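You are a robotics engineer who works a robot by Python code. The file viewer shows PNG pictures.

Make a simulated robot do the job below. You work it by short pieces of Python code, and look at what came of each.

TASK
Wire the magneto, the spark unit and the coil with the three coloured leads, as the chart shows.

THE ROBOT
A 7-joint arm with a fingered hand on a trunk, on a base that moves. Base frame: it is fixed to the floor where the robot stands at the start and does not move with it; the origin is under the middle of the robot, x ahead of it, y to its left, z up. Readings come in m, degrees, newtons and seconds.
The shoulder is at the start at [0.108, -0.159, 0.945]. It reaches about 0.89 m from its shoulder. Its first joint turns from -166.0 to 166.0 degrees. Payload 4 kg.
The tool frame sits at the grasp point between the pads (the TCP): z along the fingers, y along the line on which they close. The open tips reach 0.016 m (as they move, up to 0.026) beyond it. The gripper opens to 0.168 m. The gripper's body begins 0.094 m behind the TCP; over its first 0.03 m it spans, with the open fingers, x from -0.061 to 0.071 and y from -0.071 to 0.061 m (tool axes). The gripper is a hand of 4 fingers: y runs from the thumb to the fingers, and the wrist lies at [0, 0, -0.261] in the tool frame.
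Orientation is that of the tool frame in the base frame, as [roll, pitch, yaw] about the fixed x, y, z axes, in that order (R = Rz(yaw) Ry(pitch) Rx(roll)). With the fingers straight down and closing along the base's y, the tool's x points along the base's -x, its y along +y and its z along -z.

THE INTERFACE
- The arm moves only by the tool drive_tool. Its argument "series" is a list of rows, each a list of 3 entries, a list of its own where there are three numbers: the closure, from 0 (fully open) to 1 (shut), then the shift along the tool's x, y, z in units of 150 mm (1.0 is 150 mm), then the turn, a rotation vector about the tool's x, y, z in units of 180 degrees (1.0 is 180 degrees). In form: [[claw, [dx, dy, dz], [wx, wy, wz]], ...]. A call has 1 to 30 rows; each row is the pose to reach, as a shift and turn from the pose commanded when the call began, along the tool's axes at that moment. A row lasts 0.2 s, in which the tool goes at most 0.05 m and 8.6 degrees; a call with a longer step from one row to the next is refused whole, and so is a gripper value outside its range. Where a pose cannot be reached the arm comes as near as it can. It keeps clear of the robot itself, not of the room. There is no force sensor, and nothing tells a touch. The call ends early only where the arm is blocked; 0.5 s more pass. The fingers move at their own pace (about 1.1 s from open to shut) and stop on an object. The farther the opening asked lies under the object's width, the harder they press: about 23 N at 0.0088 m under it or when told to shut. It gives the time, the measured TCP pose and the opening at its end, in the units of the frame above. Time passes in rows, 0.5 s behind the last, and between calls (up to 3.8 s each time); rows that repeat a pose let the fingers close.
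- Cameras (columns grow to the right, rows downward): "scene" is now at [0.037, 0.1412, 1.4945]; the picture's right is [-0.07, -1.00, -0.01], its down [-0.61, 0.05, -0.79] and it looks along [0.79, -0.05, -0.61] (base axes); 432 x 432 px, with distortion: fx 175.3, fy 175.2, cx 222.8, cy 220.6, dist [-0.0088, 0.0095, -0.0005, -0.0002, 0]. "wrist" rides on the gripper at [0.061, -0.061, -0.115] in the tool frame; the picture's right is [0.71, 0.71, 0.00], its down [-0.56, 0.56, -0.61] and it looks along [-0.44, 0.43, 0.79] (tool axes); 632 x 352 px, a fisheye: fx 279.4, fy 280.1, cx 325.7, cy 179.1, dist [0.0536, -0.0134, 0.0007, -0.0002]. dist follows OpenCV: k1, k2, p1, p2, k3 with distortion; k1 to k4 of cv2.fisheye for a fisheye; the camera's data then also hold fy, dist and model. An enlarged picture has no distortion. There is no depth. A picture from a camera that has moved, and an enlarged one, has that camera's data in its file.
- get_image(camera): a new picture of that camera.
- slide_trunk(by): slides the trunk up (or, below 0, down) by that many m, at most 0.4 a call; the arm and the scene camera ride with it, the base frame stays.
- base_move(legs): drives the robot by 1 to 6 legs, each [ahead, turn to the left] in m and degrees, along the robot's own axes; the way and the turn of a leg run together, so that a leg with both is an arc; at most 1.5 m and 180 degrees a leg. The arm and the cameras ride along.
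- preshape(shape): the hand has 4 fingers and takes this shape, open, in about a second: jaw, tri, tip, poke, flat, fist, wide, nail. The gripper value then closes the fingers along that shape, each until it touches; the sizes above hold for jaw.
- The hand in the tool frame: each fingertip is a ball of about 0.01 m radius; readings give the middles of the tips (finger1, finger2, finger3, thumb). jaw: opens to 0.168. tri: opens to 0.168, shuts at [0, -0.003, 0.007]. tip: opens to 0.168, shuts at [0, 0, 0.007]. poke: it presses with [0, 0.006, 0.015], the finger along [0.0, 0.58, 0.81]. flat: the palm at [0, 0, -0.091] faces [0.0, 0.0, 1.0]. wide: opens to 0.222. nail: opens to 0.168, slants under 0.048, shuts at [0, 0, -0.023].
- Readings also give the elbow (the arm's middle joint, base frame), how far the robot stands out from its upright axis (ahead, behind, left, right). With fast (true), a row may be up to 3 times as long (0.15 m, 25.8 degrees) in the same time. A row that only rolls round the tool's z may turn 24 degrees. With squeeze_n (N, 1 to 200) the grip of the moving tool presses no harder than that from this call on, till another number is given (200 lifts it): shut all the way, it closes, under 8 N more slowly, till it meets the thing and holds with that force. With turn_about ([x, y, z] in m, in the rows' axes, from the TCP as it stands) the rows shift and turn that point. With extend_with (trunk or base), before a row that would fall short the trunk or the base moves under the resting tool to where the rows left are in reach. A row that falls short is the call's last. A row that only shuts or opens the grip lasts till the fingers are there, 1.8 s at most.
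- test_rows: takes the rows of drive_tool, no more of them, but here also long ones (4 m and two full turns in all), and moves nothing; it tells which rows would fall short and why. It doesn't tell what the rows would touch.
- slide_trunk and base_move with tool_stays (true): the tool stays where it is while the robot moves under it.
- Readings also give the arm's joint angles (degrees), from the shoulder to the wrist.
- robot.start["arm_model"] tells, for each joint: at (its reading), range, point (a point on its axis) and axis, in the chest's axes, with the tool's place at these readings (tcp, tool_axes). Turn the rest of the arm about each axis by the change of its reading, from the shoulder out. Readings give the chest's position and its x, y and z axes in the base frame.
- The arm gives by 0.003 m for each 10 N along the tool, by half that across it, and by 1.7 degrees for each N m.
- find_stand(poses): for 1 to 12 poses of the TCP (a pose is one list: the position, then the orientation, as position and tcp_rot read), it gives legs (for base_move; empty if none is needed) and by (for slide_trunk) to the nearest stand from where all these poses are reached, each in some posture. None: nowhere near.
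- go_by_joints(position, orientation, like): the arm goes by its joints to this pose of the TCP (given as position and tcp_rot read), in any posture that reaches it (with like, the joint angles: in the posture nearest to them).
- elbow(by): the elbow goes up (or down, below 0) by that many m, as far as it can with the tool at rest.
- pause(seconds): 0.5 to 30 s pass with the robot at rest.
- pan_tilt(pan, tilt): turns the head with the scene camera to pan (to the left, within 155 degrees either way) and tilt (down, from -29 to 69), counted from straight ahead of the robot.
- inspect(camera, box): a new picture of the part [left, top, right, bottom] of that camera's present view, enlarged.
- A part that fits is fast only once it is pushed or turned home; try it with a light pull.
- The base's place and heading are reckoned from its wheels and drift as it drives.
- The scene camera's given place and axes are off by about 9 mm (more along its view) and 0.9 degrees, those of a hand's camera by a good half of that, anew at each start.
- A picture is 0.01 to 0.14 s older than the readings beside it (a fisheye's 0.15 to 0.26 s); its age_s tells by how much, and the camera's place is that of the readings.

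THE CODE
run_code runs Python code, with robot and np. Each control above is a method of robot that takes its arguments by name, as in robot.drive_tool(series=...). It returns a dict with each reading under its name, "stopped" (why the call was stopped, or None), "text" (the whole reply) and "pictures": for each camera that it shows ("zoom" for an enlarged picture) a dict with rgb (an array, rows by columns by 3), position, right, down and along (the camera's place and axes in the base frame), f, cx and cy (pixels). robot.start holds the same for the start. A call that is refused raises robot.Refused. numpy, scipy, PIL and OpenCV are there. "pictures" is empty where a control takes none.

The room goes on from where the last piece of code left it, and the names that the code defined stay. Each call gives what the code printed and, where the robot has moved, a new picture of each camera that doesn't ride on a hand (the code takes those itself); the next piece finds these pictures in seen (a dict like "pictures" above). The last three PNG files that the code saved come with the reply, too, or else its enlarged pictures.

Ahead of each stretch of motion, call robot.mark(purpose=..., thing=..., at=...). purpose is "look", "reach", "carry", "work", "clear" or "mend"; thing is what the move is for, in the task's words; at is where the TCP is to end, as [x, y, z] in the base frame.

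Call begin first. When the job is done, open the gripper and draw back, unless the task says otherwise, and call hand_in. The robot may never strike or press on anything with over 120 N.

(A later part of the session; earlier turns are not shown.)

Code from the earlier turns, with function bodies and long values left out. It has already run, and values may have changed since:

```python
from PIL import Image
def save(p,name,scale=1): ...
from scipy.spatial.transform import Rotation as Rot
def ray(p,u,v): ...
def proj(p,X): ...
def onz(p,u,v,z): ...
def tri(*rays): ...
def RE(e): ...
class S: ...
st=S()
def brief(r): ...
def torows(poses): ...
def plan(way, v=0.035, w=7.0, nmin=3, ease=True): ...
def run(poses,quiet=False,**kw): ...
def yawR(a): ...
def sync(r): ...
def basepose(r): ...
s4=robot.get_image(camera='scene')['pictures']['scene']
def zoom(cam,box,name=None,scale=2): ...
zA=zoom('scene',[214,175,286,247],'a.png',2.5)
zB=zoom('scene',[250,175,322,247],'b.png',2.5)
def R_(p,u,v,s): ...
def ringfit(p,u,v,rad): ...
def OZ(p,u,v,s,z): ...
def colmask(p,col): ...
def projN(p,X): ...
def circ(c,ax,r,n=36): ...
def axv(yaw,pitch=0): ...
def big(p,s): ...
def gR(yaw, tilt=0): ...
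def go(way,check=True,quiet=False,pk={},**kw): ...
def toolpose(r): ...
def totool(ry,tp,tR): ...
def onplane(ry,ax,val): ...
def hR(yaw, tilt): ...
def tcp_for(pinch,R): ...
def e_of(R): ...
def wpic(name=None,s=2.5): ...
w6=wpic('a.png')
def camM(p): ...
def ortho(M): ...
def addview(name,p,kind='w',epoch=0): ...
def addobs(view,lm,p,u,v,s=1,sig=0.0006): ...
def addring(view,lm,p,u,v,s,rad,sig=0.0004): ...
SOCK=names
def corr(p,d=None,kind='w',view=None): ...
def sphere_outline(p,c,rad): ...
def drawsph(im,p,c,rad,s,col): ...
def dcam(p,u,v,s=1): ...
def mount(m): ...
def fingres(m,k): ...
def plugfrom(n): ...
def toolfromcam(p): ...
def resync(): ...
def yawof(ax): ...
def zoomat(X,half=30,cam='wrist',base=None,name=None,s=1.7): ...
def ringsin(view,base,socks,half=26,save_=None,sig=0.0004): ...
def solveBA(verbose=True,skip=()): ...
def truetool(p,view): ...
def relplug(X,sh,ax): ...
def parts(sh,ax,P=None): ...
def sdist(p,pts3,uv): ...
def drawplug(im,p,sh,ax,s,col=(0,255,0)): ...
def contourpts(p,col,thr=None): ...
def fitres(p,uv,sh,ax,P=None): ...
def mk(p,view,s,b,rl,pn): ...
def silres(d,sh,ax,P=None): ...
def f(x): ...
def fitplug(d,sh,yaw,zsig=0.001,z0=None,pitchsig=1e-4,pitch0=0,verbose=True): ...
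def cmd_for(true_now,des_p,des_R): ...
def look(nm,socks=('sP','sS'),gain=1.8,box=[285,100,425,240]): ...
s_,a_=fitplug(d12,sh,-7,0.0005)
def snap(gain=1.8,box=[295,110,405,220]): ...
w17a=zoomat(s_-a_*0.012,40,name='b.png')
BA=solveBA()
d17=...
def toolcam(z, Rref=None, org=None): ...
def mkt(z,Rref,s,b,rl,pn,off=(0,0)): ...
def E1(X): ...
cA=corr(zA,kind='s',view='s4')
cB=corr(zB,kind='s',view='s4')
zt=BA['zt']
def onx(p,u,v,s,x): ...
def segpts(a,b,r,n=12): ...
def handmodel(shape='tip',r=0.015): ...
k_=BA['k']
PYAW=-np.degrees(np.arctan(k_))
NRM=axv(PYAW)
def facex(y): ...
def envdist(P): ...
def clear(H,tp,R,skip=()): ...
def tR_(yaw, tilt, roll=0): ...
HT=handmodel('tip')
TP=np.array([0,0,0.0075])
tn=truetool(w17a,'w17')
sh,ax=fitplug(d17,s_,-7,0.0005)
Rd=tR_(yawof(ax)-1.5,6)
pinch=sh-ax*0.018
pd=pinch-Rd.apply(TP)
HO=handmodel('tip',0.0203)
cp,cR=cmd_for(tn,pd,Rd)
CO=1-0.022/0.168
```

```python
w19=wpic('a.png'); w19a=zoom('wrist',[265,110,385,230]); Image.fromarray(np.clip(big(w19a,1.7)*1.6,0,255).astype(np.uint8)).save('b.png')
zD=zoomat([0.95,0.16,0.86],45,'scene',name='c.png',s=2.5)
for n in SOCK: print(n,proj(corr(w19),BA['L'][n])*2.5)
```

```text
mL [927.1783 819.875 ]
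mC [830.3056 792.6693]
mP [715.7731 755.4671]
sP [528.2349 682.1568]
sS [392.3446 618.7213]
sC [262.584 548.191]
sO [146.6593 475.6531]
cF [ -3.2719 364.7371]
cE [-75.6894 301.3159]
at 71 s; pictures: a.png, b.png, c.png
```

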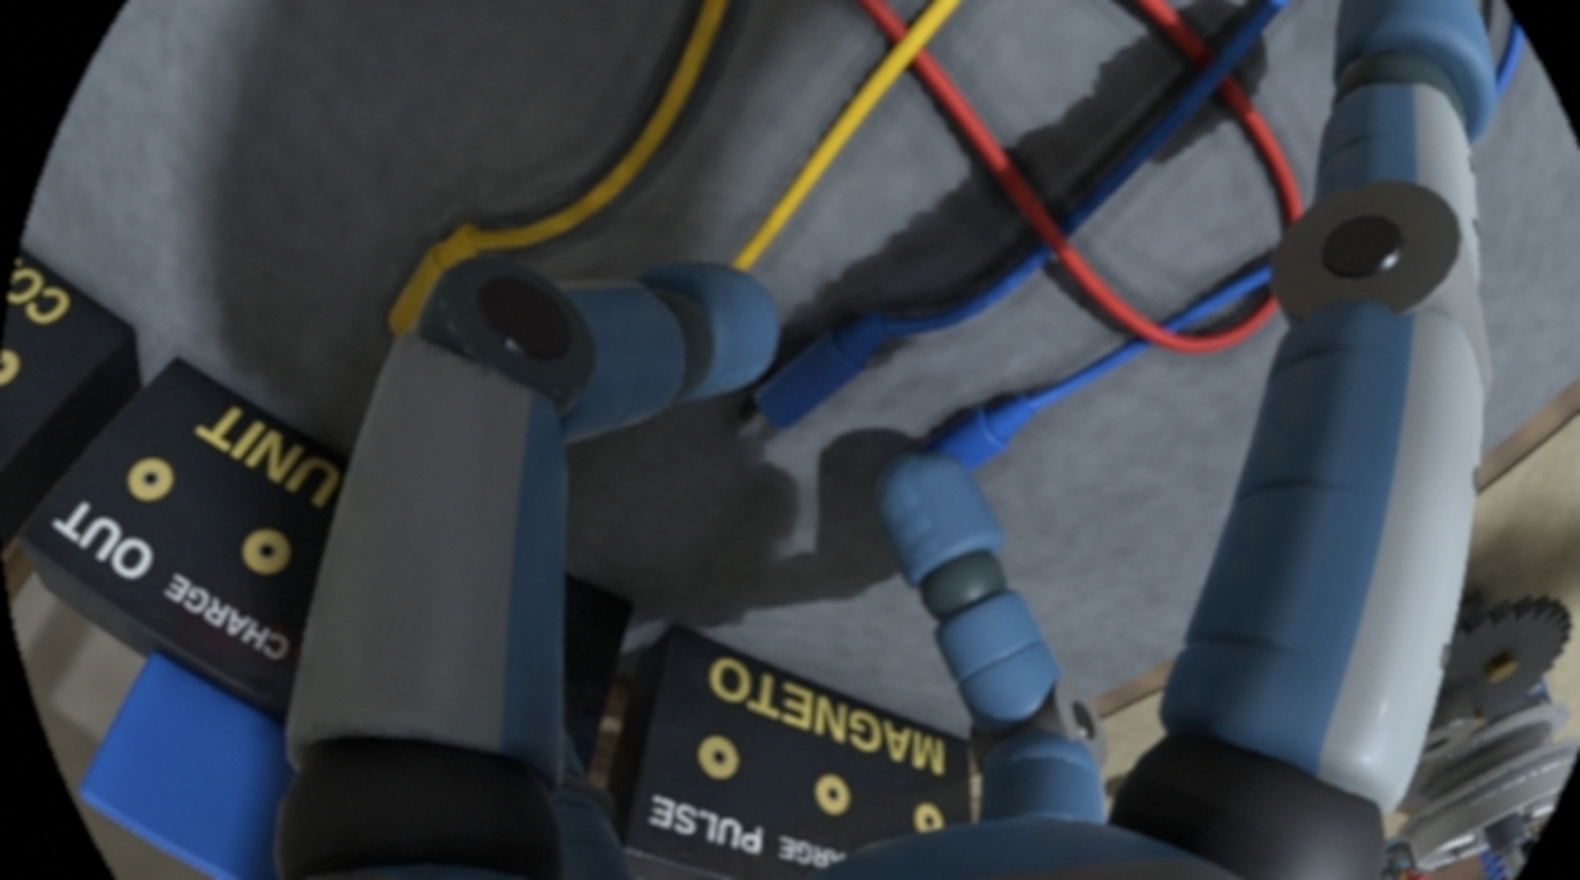

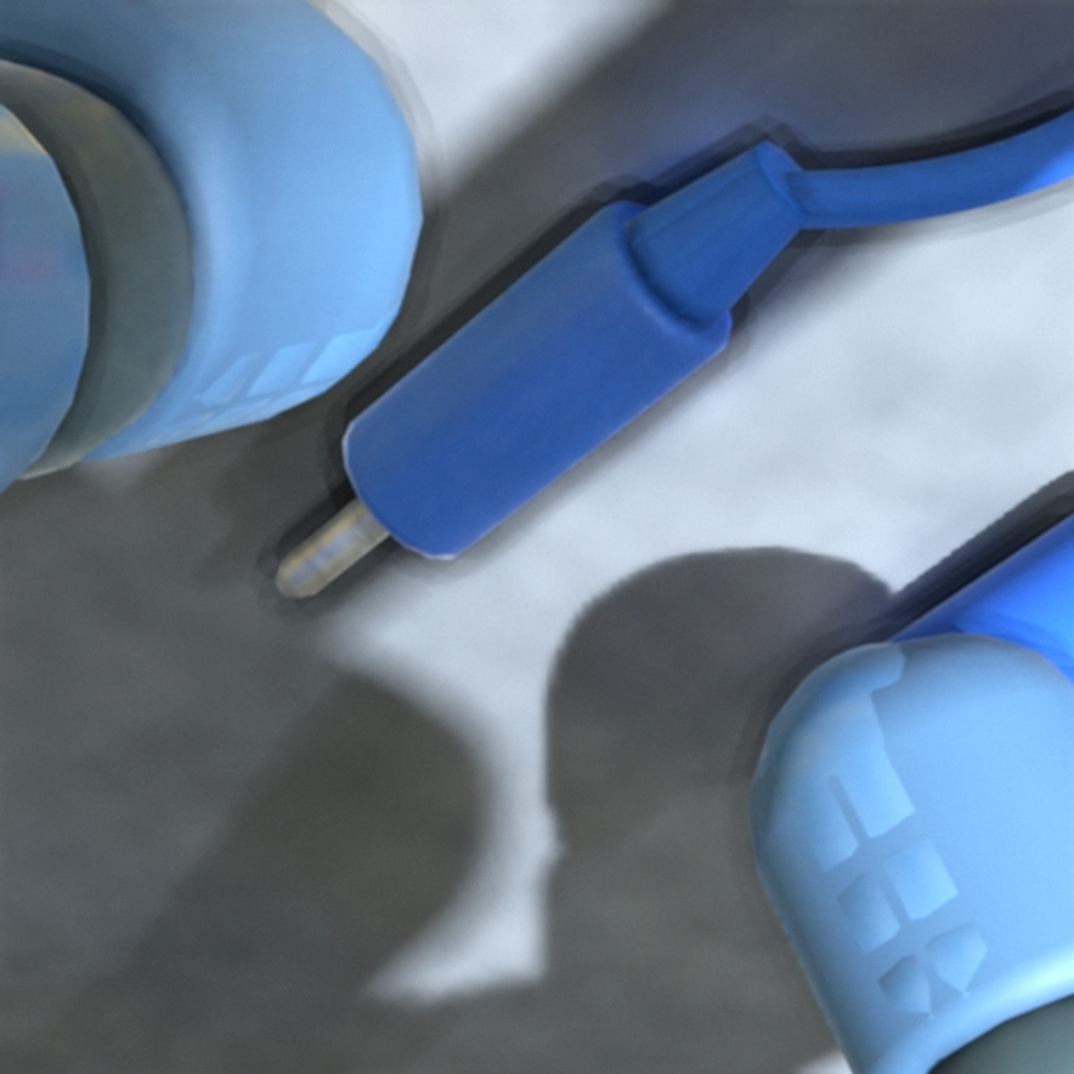

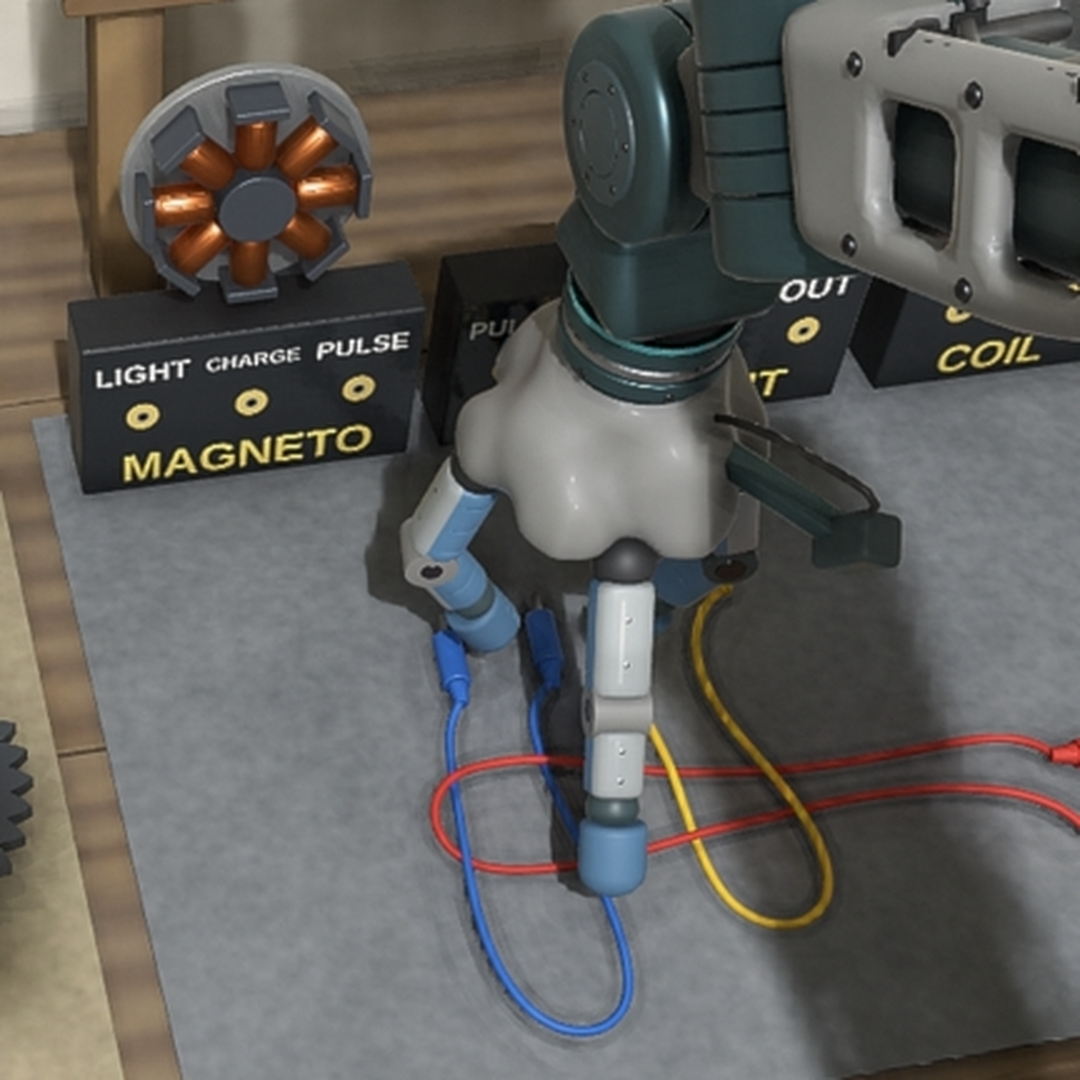

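```python
addview('w19',w19a); ringsin('w19',w19,['sO','sC','mP','mC'],half=24)
BA=solveBA()
d19=mk(w19a,'w19',1.7,[(343,445),(349,425),(480,312),(612,204),(630,201),(731,320),(727,345),(590,455),(455,557),(425,556),(375,520),(348,480)],[(648,206),(764,141),(803,228),(733,307)],[(276,580),(283,563),(357,500),(388,536),(308,597),(285,595)])
tn=truetool(w19a,'w19'); print(tn[0],e_of(tn[1]),st.p)
for zs in (0.05,0.0003):
    sh,ax=fitplug(d19,sh,-9,zs); print('pinch',relplug(tn[0]+tn[1].apply(TP),sh,ax))
r=robot.pause(seconds=0.5); brief(r)
print('fwd finger',tn[0]+tn[1].apply(r['fingertips'][2]),facex(0.13))
```

```text
sO offset mm [0.5251 1.1111]
sC offset mm [1.0212 0.9731]
mP offset mm [0.9304 0.8733]
mC offset mm [0.849  0.8892]
cost 32.09708261294216 n 112
wrist mount mm [-1.4269 -1.5708  4.5831] +- [0.2387 0.7205 1.4352] deg [-0.0947 -0.2199 -0.0507] +- [0.0877 0.0866 0.0724]
zt,zs,x0,k [0.8034 0.848  1.058  0.0195] +- [0.0009 0.0008 0.001  0.0024]
kn [ 0.0622 -0.0431  0.011   0.0112]
w12 [-0.2326  0.0345  0.1165] [ 0.0241 -0.0313  0.0092]
w13 [ 0.2147 -0.236   0.0546] [ 0.0013  0.0426 -0.0118]
w14 [-0.3839  0.4039  0.6034] [-0.0379 -0.0577  0.0384]
w15 [0.2426 0.2515 0.1444] [-0.0345  0.0211  0.0122]
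w17 [0.9219 0.4873 0.4978] [ 0.0571 -0.0336 -0.0455]
w19 [-0.5764 -0.604  -0.035 ] [ 0.0181 -0.0052  0.0552]
[0.9301 0.1564 0.8347] [179.84899351826238, 6.003572714084891, 169.0332832713497] [0.9288 0.1568 0.8349]
plug [0.9481 0.1524 0.8102] yaw,pitch [-9.4478  0.    ] sd [0.2149 0.1136 0.3067] [0.1464 0.0001] rms 1.09
pinch [17.5982  0.9716 16.9786]
plug [0.9483 0.1525 0.81  ] yaw,pitch [-9.4559  0.    ] sd [0.2259 0.1167 0.3133] [0.1507 0.0001] rms 1.21
pinch [17.7785  0.8404 17.2677]
t 71.9 pos [0.9297, 0.1563, 0.8357] rot [-180.0, 5.9, 169.2] w 0.0238 stopped None
  q [51.7, -69.0, 31.1, 94.1, 2.4, 49.1, -75.6] elbow [0.6506, 0.1388, 1.2307] base [0.3505, 0.2887, -11.9] trunk [-0.508, 0.082]
  tips [[0.1224, -0.0002, -0.0119], [-0.0004, 0.019, 0.0067], [-0.1216, 0.0003, -0.0107], [-0.0007, -0.0192, 0.0062]]
  err mm [ 0.9097 -0.5203  0.7748] deg [-0.1871  0.0677 -0.1016]
fwd finger [1.0478 0.1339 0.858 ] 1.0586317920040988
at 72 s; pictures: scene, 229_zoom.png, 230_zoom.png, 231_zoom.png
```

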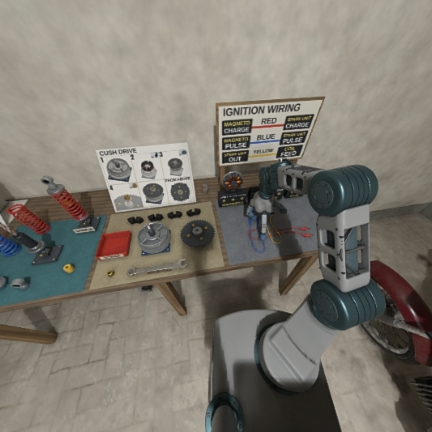

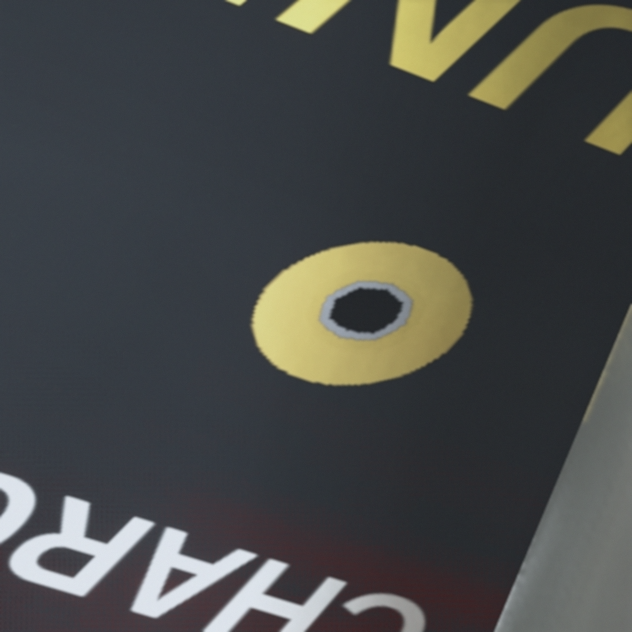

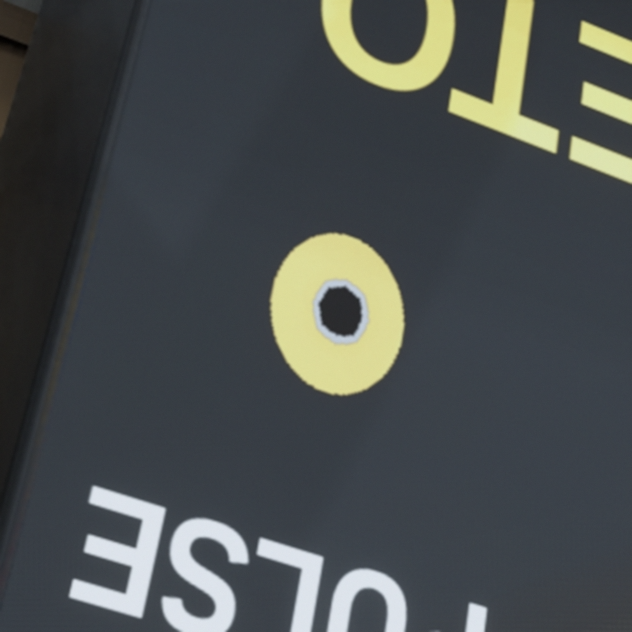

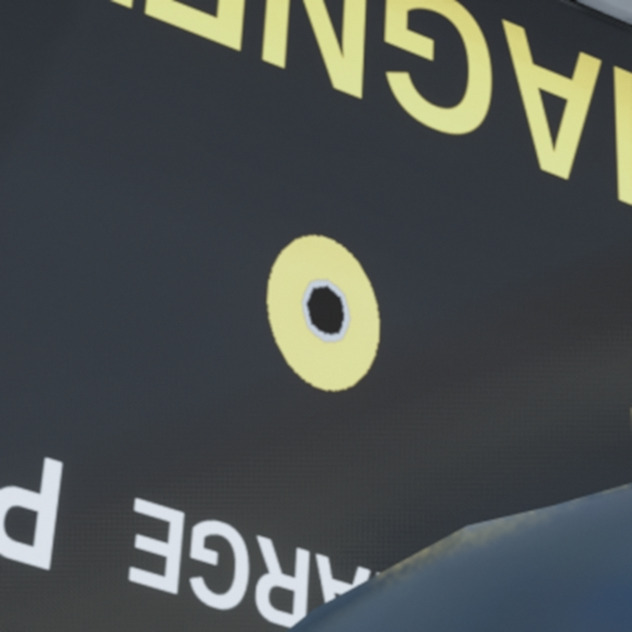

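```python
lat=np.cross([0,0,1],ax); p1=st.p-lat*0.0009+[0,0,-0.0152]; R0=st.R
ps=plan([(p1,R0,st.c)],v=0.006)+[(p1,R0,st.c),(p1,R0,0.964),(p1,R0,0.964)]
r=run(ps,squeeze_n=5); box=[275,125,375,225]
z2,im2=snap(1.6,box); Image.fromarray(im2).save('a.png')
```

```text
t 74.7 pos [0.9283, 0.1558, 0.8214] rot [-179.9, 5.8, 169.2] w 0.0109 stopped None
  q [51.8, -69.0, 32.6, 94.9, 2.2, 47.0, -75.6] elbow [0.6544, 0.1388, 1.2257] base [0.3505, 0.2887, -11.9] trunk [-0.508, 0.082]
  tips [[0.1118, 0.0006, -0.0029], [0.0002, 0.0104, 0.0041], [-0.1073, 0.0007, 0.0], [0.0003, -0.0125, 0.0054]]
  err mm [-0.3425 -0.1326  1.6748] deg [-0.2662  0.1845 -0.1117]
at 75 s; pictures: scene, a.png
```

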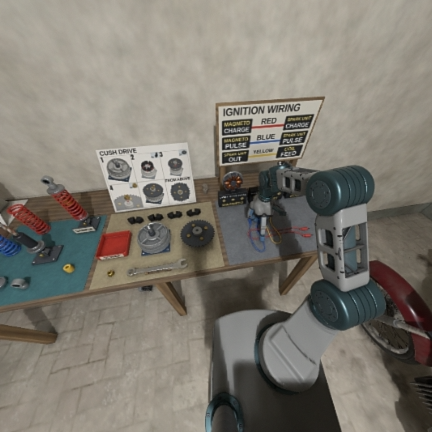

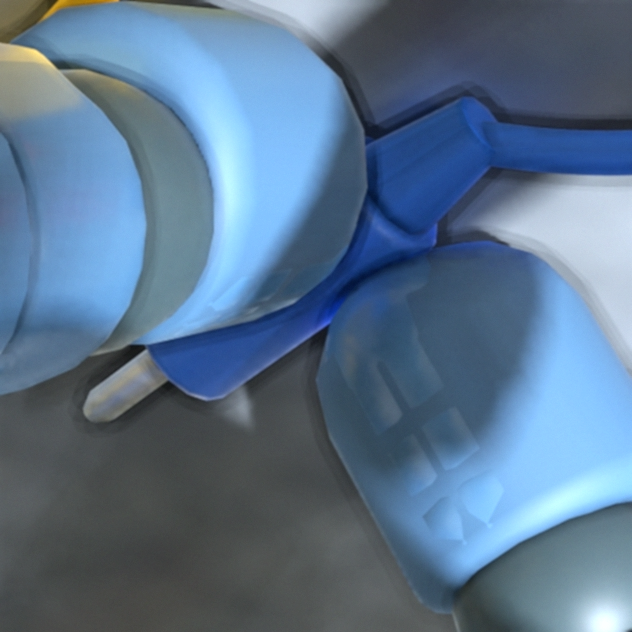

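```python
w20=wpic('a.png'); w20a=zoom('wrist',box); Image.fromarray(np.clip(big(w20a,1.7)*1.8,0,255).astype(np.uint8)).save('b.png')
addview('w20',w20a); ringsin('w20',w20,['sO','sC','mP','mC'],half=24)
BA=solveBA(False); tn=truetool(w20a,'w20'); print(tn[0],e_of(tn[1]),st.p)
d19=(corr(w19a,view='w19'),d19[1]); sh,ax=fitplug(d19,sh,-9,0.0003)
for t in st.last['fingertips']: print(relplug(tn[0]+tn[1].apply(t),sh,ax))
im=np.clip(big(w20a,1.7)*1.8,0,255).astype(np.uint8); drawplug(im,corr(w20a,view='w20'),sh,ax,1.7); Image.fromarray(im).save('c.png')
```

```text
sO offset mm [0.0392 1.2709]
sC offset mm [-0.2643  1.3221]
mP offset mm [0.0992 1.4521]
mC offset mm [0.2796 1.4754]
[0.9286 0.1555 0.8208] [179.9988173381561, 5.639477040118714, 169.1643494594334] [0.9286 0.1559 0.8197]
plug [0.9486 0.1526 0.8098] yaw,pitch [-9.4159  0.    ] sd [0.2216 0.115  0.3073] [0.1506 0.0001] rms 1.2
[131.7497   2.8597   2.9502]
[19.7935  9.888   6.951 ]
[-86.5103  -2.4498  21.5948]
[ 20.3326 -13.0056   5.647 ]
at 75 s; pictures: a.png, b.png, c.png
```

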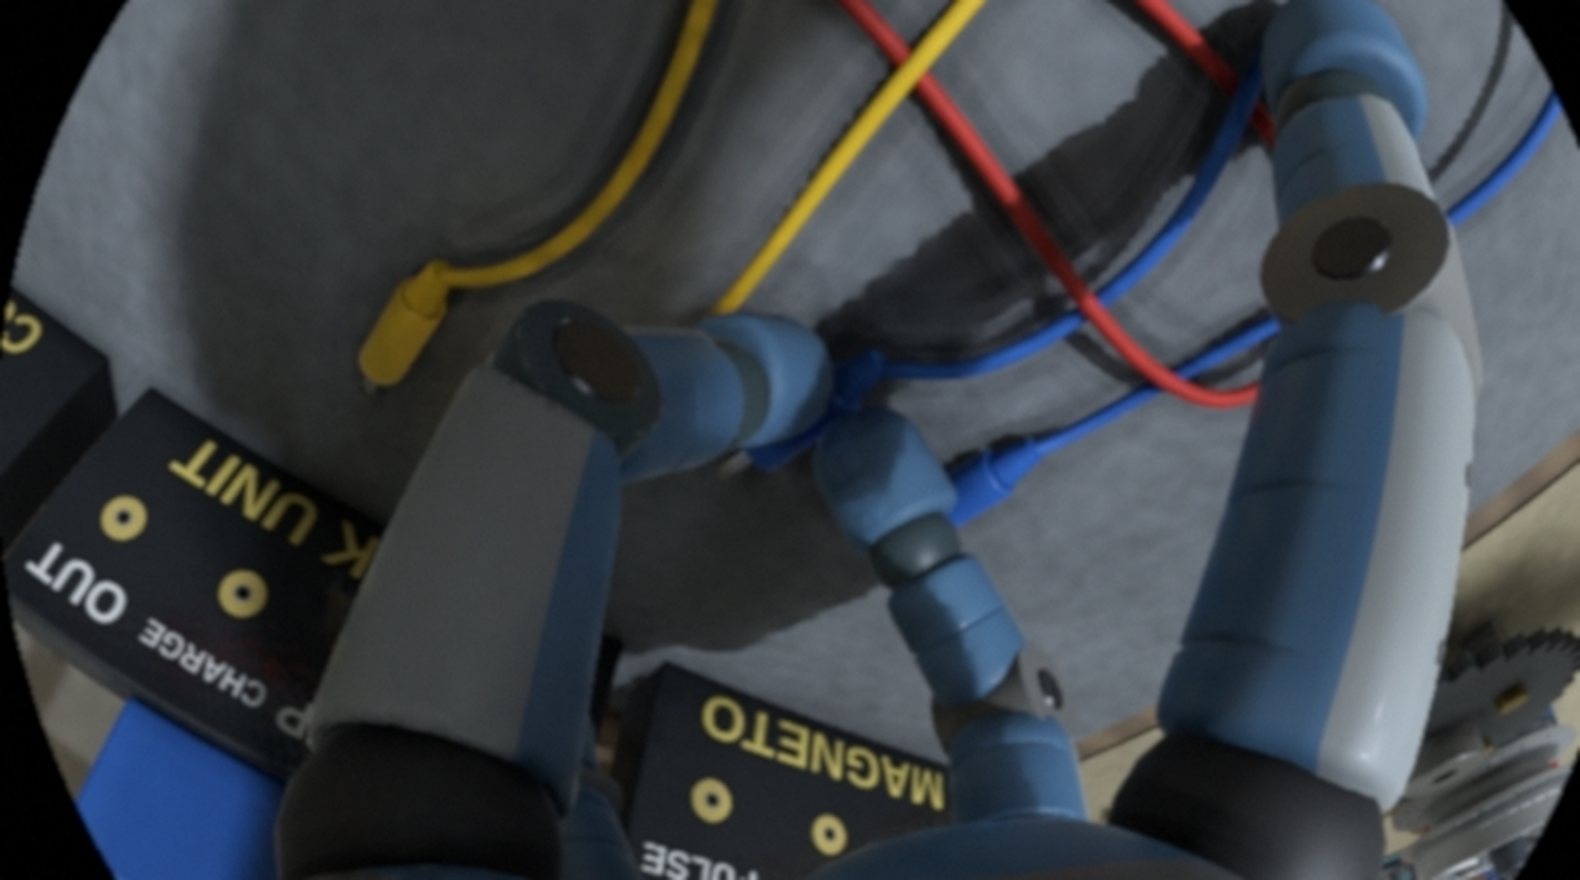

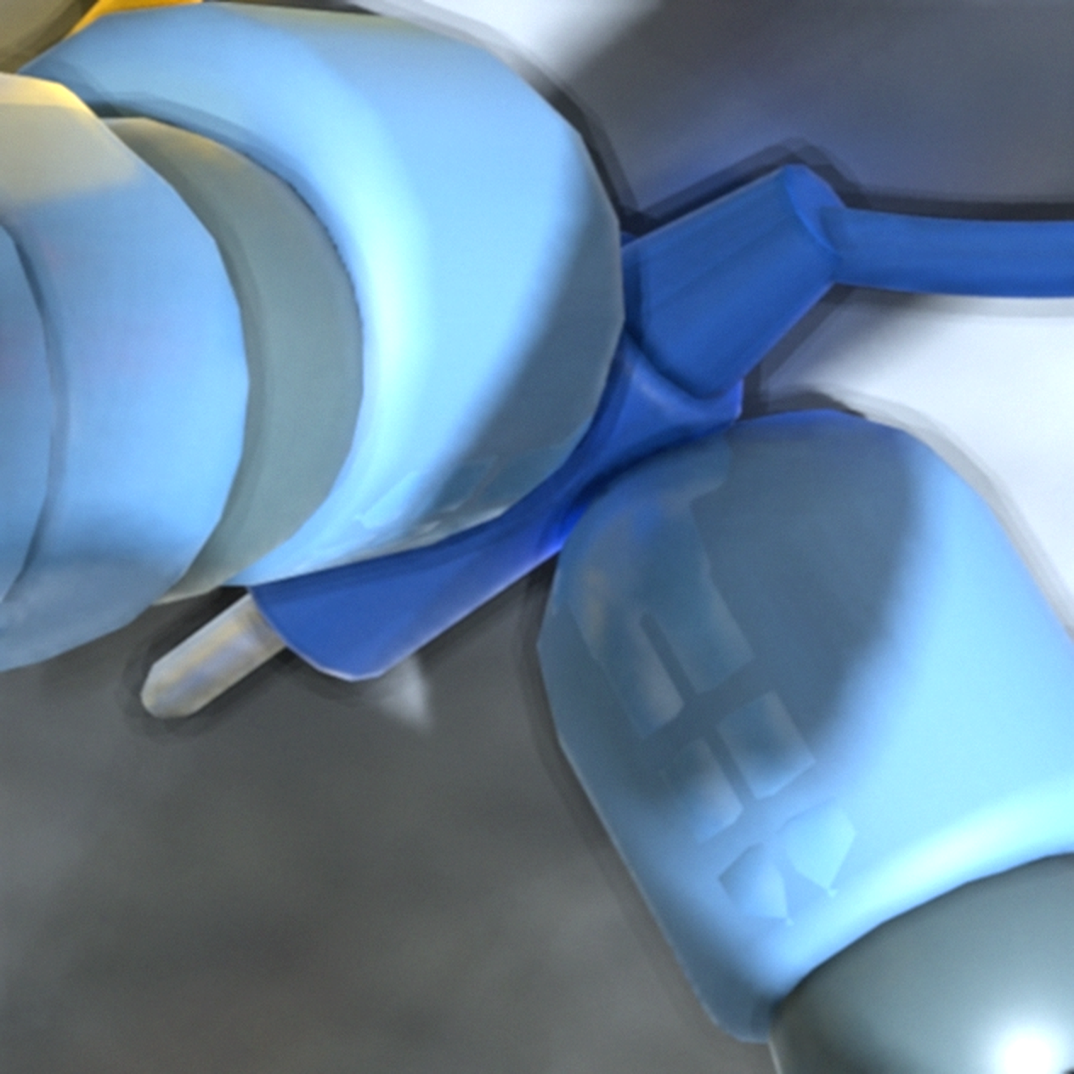

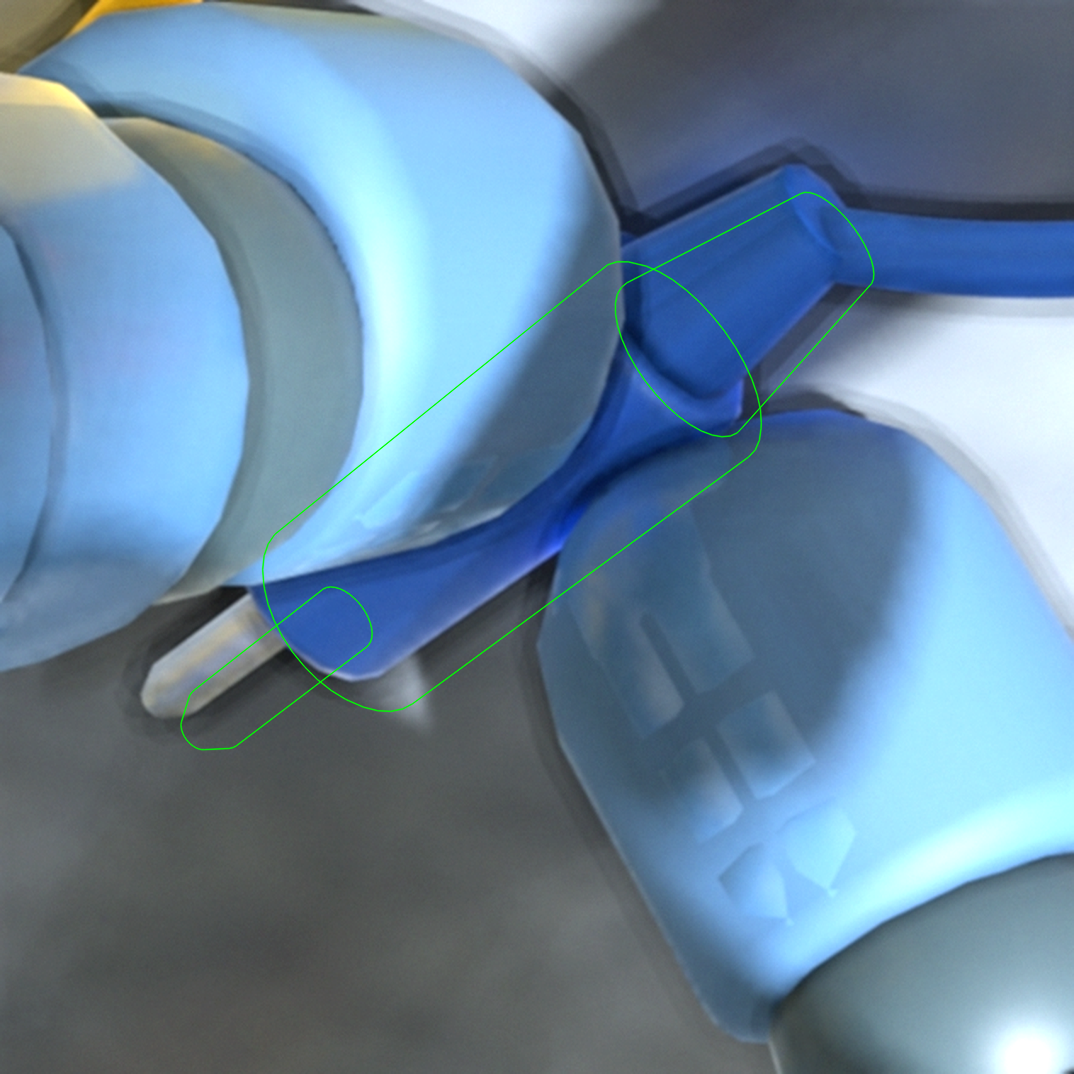

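```python
print(st.p,st.R,st.c)
p=robot.get_image(camera='wrist')['pictures']['wrist']
from PIL import Image
Image.fromarray(p['rgb']).resize((1264,704),Image.LANCZOS).save('w.png')
p=robot.get_image(camera='scene')['pictures']['scene']
Image.fromarray(p['rgb']).resize((864,864),Image.LANCZOS).save('s.png')
```

```text
[0.9286 0.1559 0.8197] Rotation.from_matrix(array([[-0.9773,  0.1856,  0.1022],
                            [ 0.185 ,  0.9826, -0.0158],
                            [-0.1033,  0.0034, -0.9946]])) 0.964
at 75 s; pictures: w.png, s.png
```

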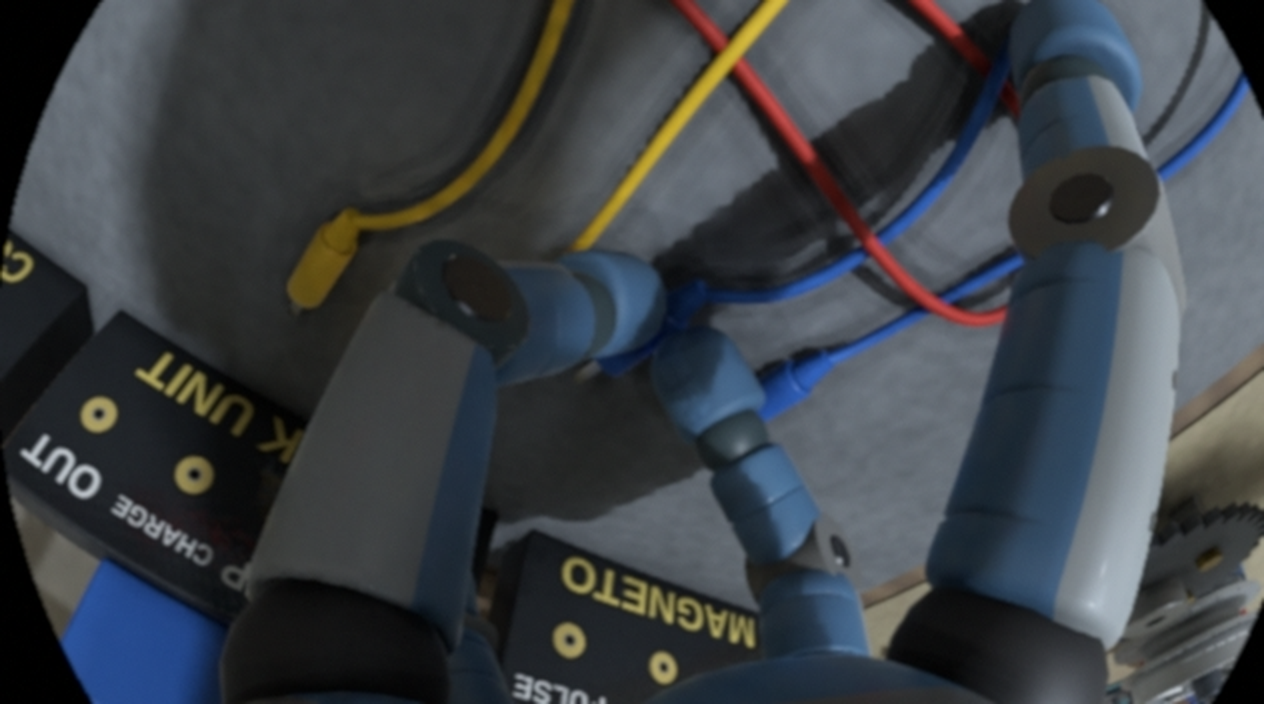

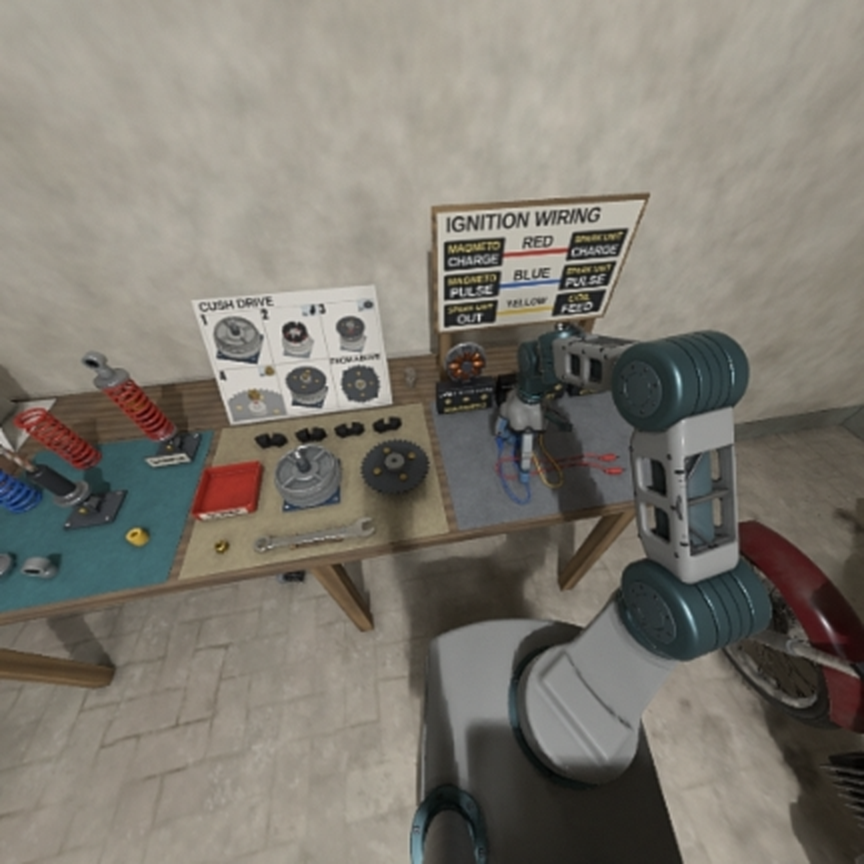

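```python
z0,i0=snap(2.0,[275,125,375,225])
robot.mark(purpose='carry',thing='blue lead plug',at=[0.924,0.156,0.830])
r=go([(st.p+np.array([-0.004,0.0,0.010]),st.R,st.c)],pk=dict(v=0.005),squeeze_n=5)
z1,i1=snap(2.0,[275,125,375,225])
print(i0.shape)
Image.fromarray(np.hstack([i0,i1])).resize((1400,700),Image.LANCZOS).save('a.png')
wpic('b.png',2)
```

```text
t 76.3 pos [0.9247, 0.1555, 0.8293] rot [179.9, 5.9, 169.3] w 0.0087 stopped None
  q [52.0, -69.4, 31.1, 95.4, 2.4, 47.7, -75.6] elbow [0.6515, 0.1402, 1.2312] base [0.3505, 0.2887, -11.9] trunk [-0.508, 0.082]
  tips [[0.121, -0.0001, -0.0098], [0.0004, 0.0101, 0.0046], [-0.121, 0.0002, -0.0101], [0.0001, -0.0104, 0.0039]]
  err mm [ 0.0575 -0.4326 -0.4252] deg [-0.0895  0.049   0.0087]
(632, 632, 3)
at 76 s; pictures: scene, a.png, b.png
```

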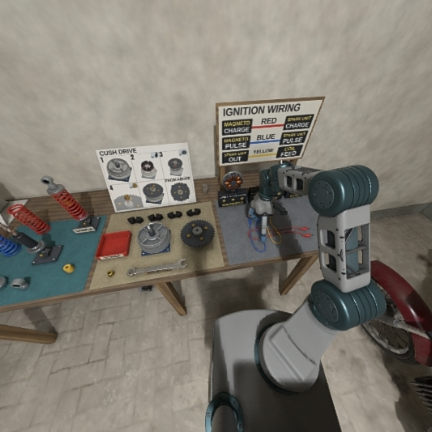

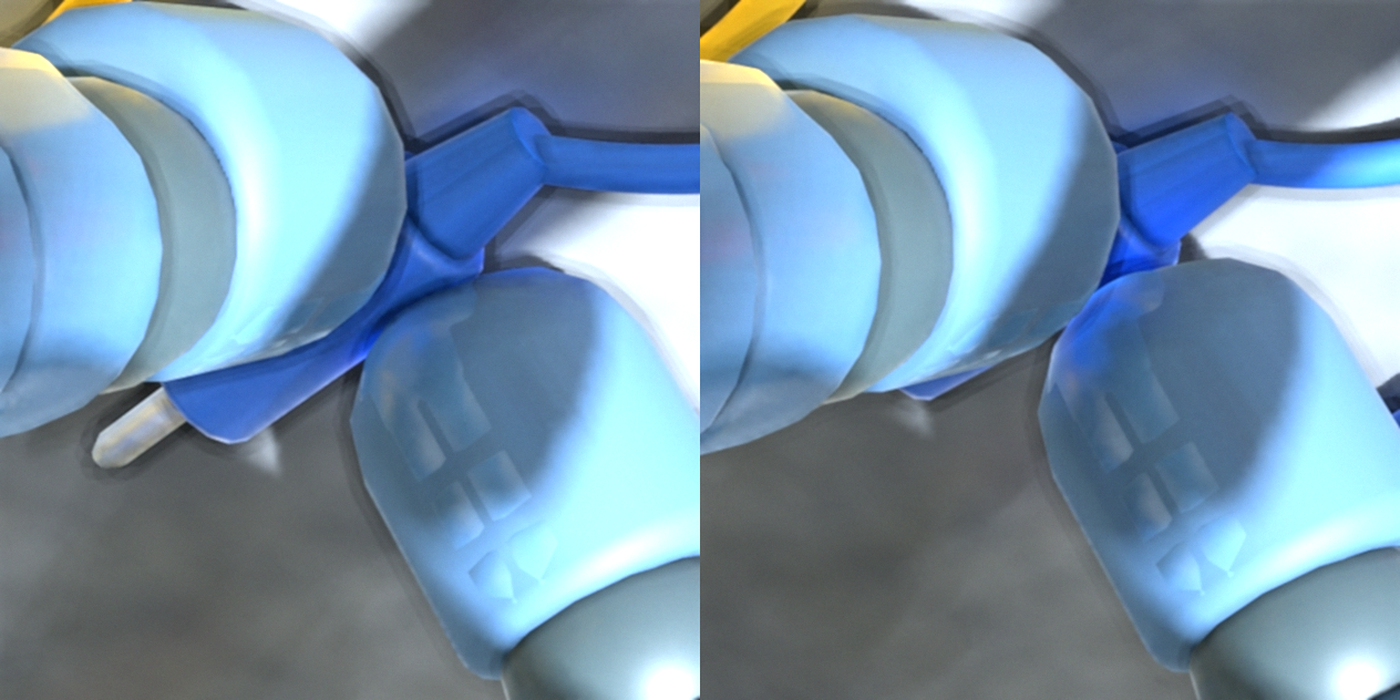

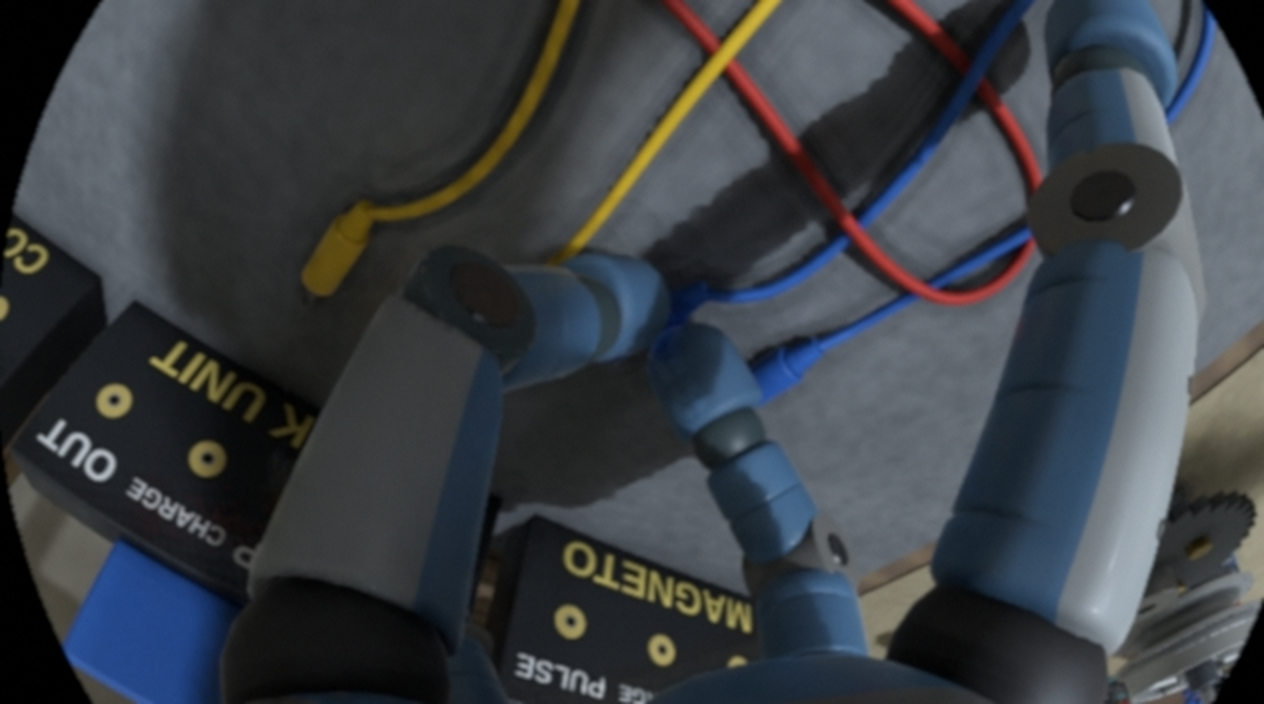

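```python
z2,i2=snap(2.0,[275,125,375,225])
im=Image.fromarray(i2).resize((1264,1264),Image.LANCZOS); im.save('a.png')
print(sh,ax)
```

```text
[0.9486 0.1526 0.8098] [ 0.9865 -0.1636  0.    ]
at 76 s; pictures: a.png
```

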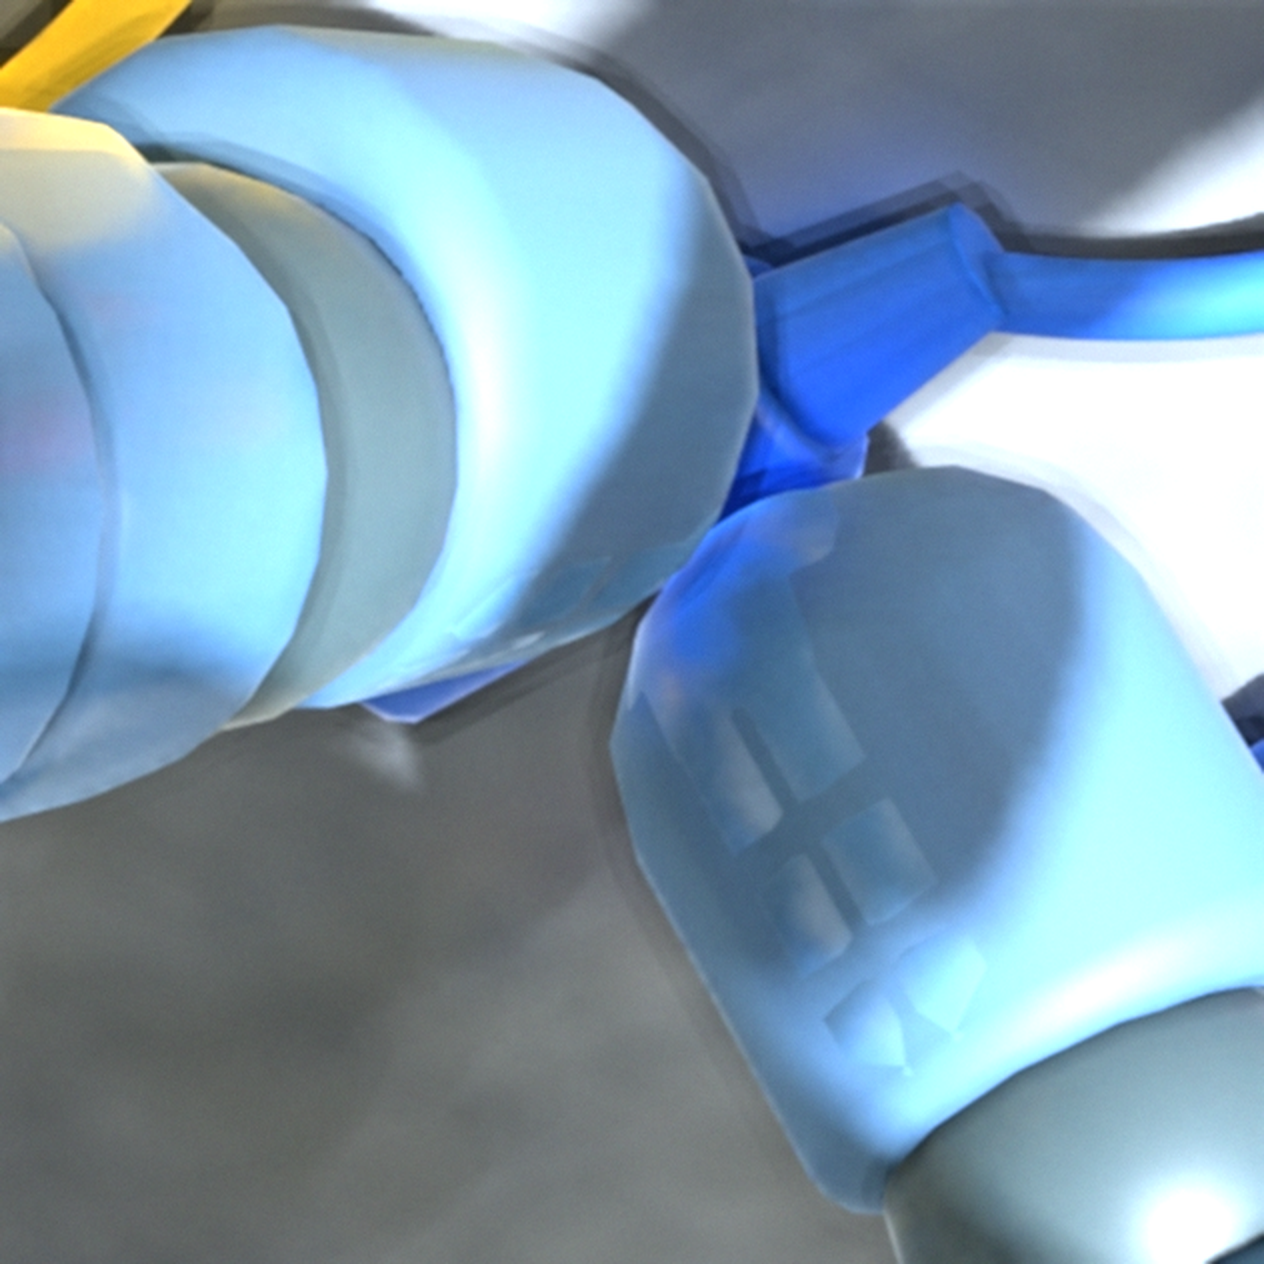

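```python
shb=np.array([0.9486,0.151,0.8094]); axb=axv(-10,0)
ims=[]
for z,i in ((z0,i0),(z2,i2)):
    im=np.array(Image.fromarray(i).resize((948,948),Image.LANCZOS)); drawplug(im,corr(z),shb,axb,1.5); ims.append(im)
Image.fromarray(np.hstack(ims)).save('a.png')
d=[mk(z2,None,2.0,[[415,722],[470,693],[520,665],[370,708],[868,440],[862,472],[750,260]],[[955,203],[850,238],[770,270],[990,335],[930,385],[885,420],[985,225]],np.zeros((0,2)))]
try:
    print(fitplug(d,shb,-10))
    print(fitplug(d,shb,-10,zsig=0.01,pitchsig=20))
except Exception as e: print(e)
```

```text
not enough values to unpack (expected 2, got 1)
at 76 s; pictures: a.png
```

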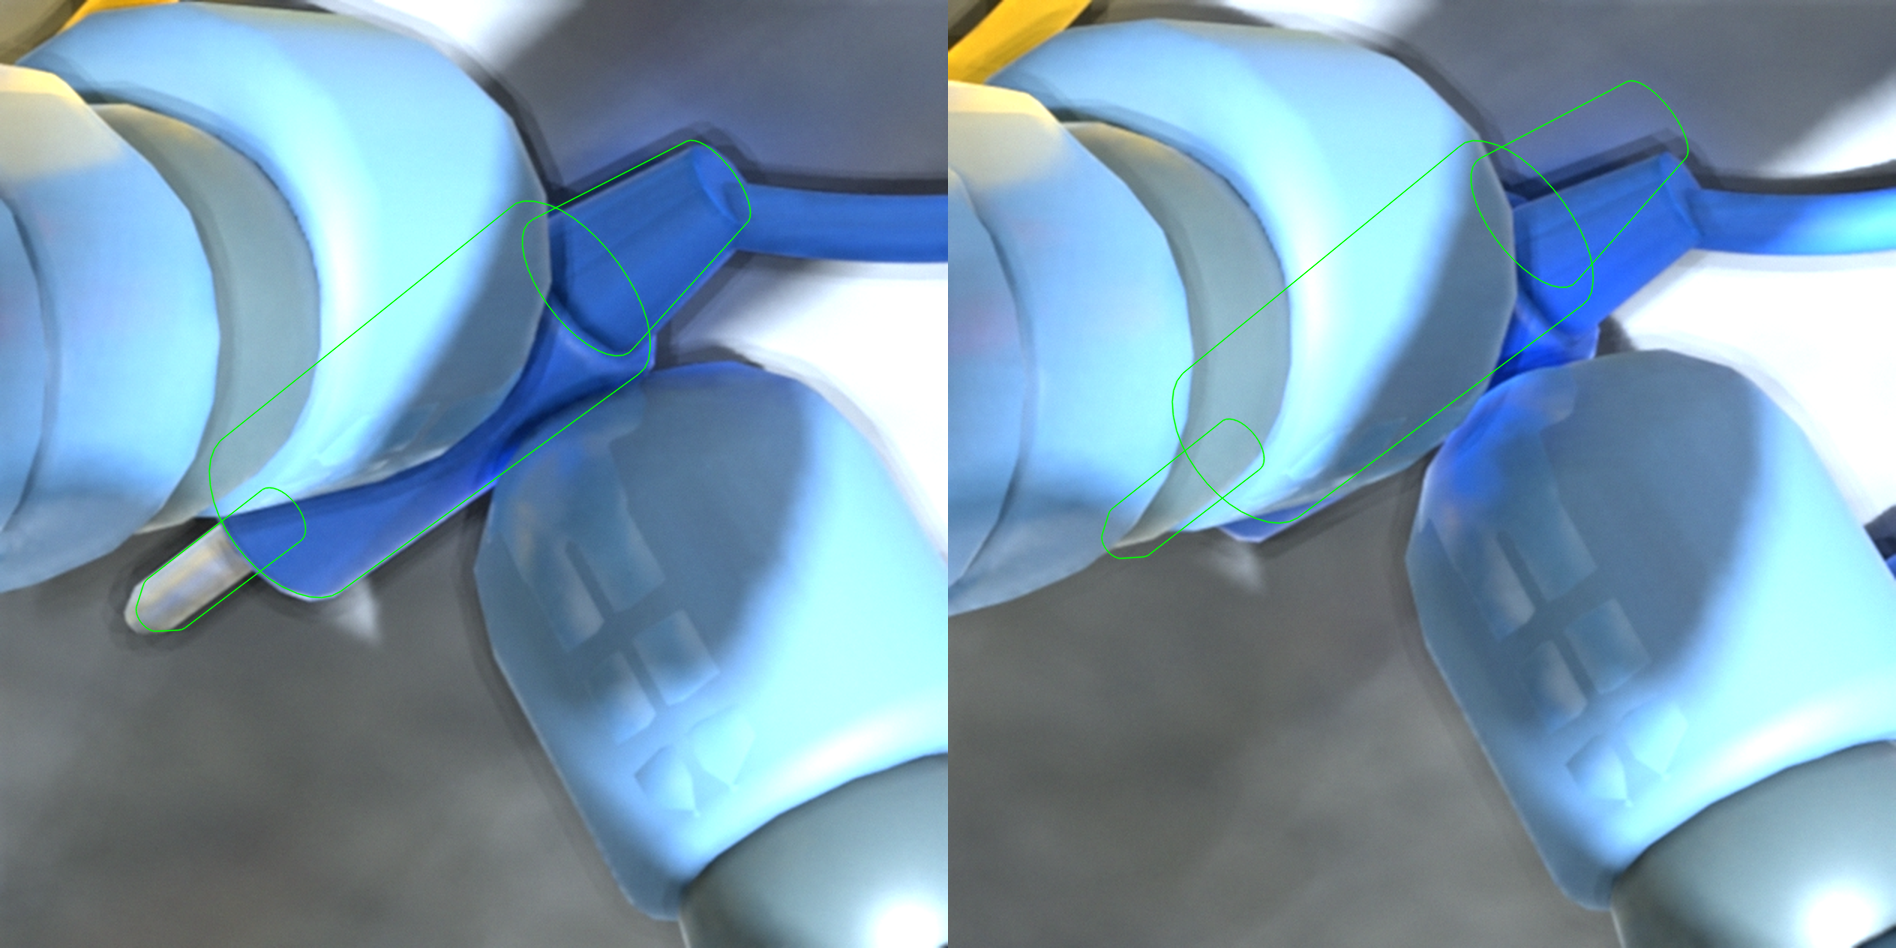

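```python
d=mk(z2,None,2.0,[[415,722],[470,693],[520,665],[370,708],[868,440],[862,472],[750,260]],[[955,203],[850,238],[770,270],[990,335],[930,385],[885,420],[985,225]],np.zeros((0,2)))
for kw in (dict(),dict(zsig=0.01,pitchsig=20)):
    try:
        s_,a_=fitplug(d,shb,-10,**kw)
    except Exception as e: print(e)
```

```text
plug [0.9503 0.1506 0.8096] yaw,pitch [-17.9662   0.    ] sd [0.2809 0.2278 0.4082] [0.2148 0.0001] rms 0.6
plug [0.9507 0.1506 0.8093] yaw,pitch [-18.6809   1.2493] sd [0.9891 0.3405 0.9374] [1.7357 3.0338] rms 0.58
at 76 s; pictures: none, as the robot has not moved
```

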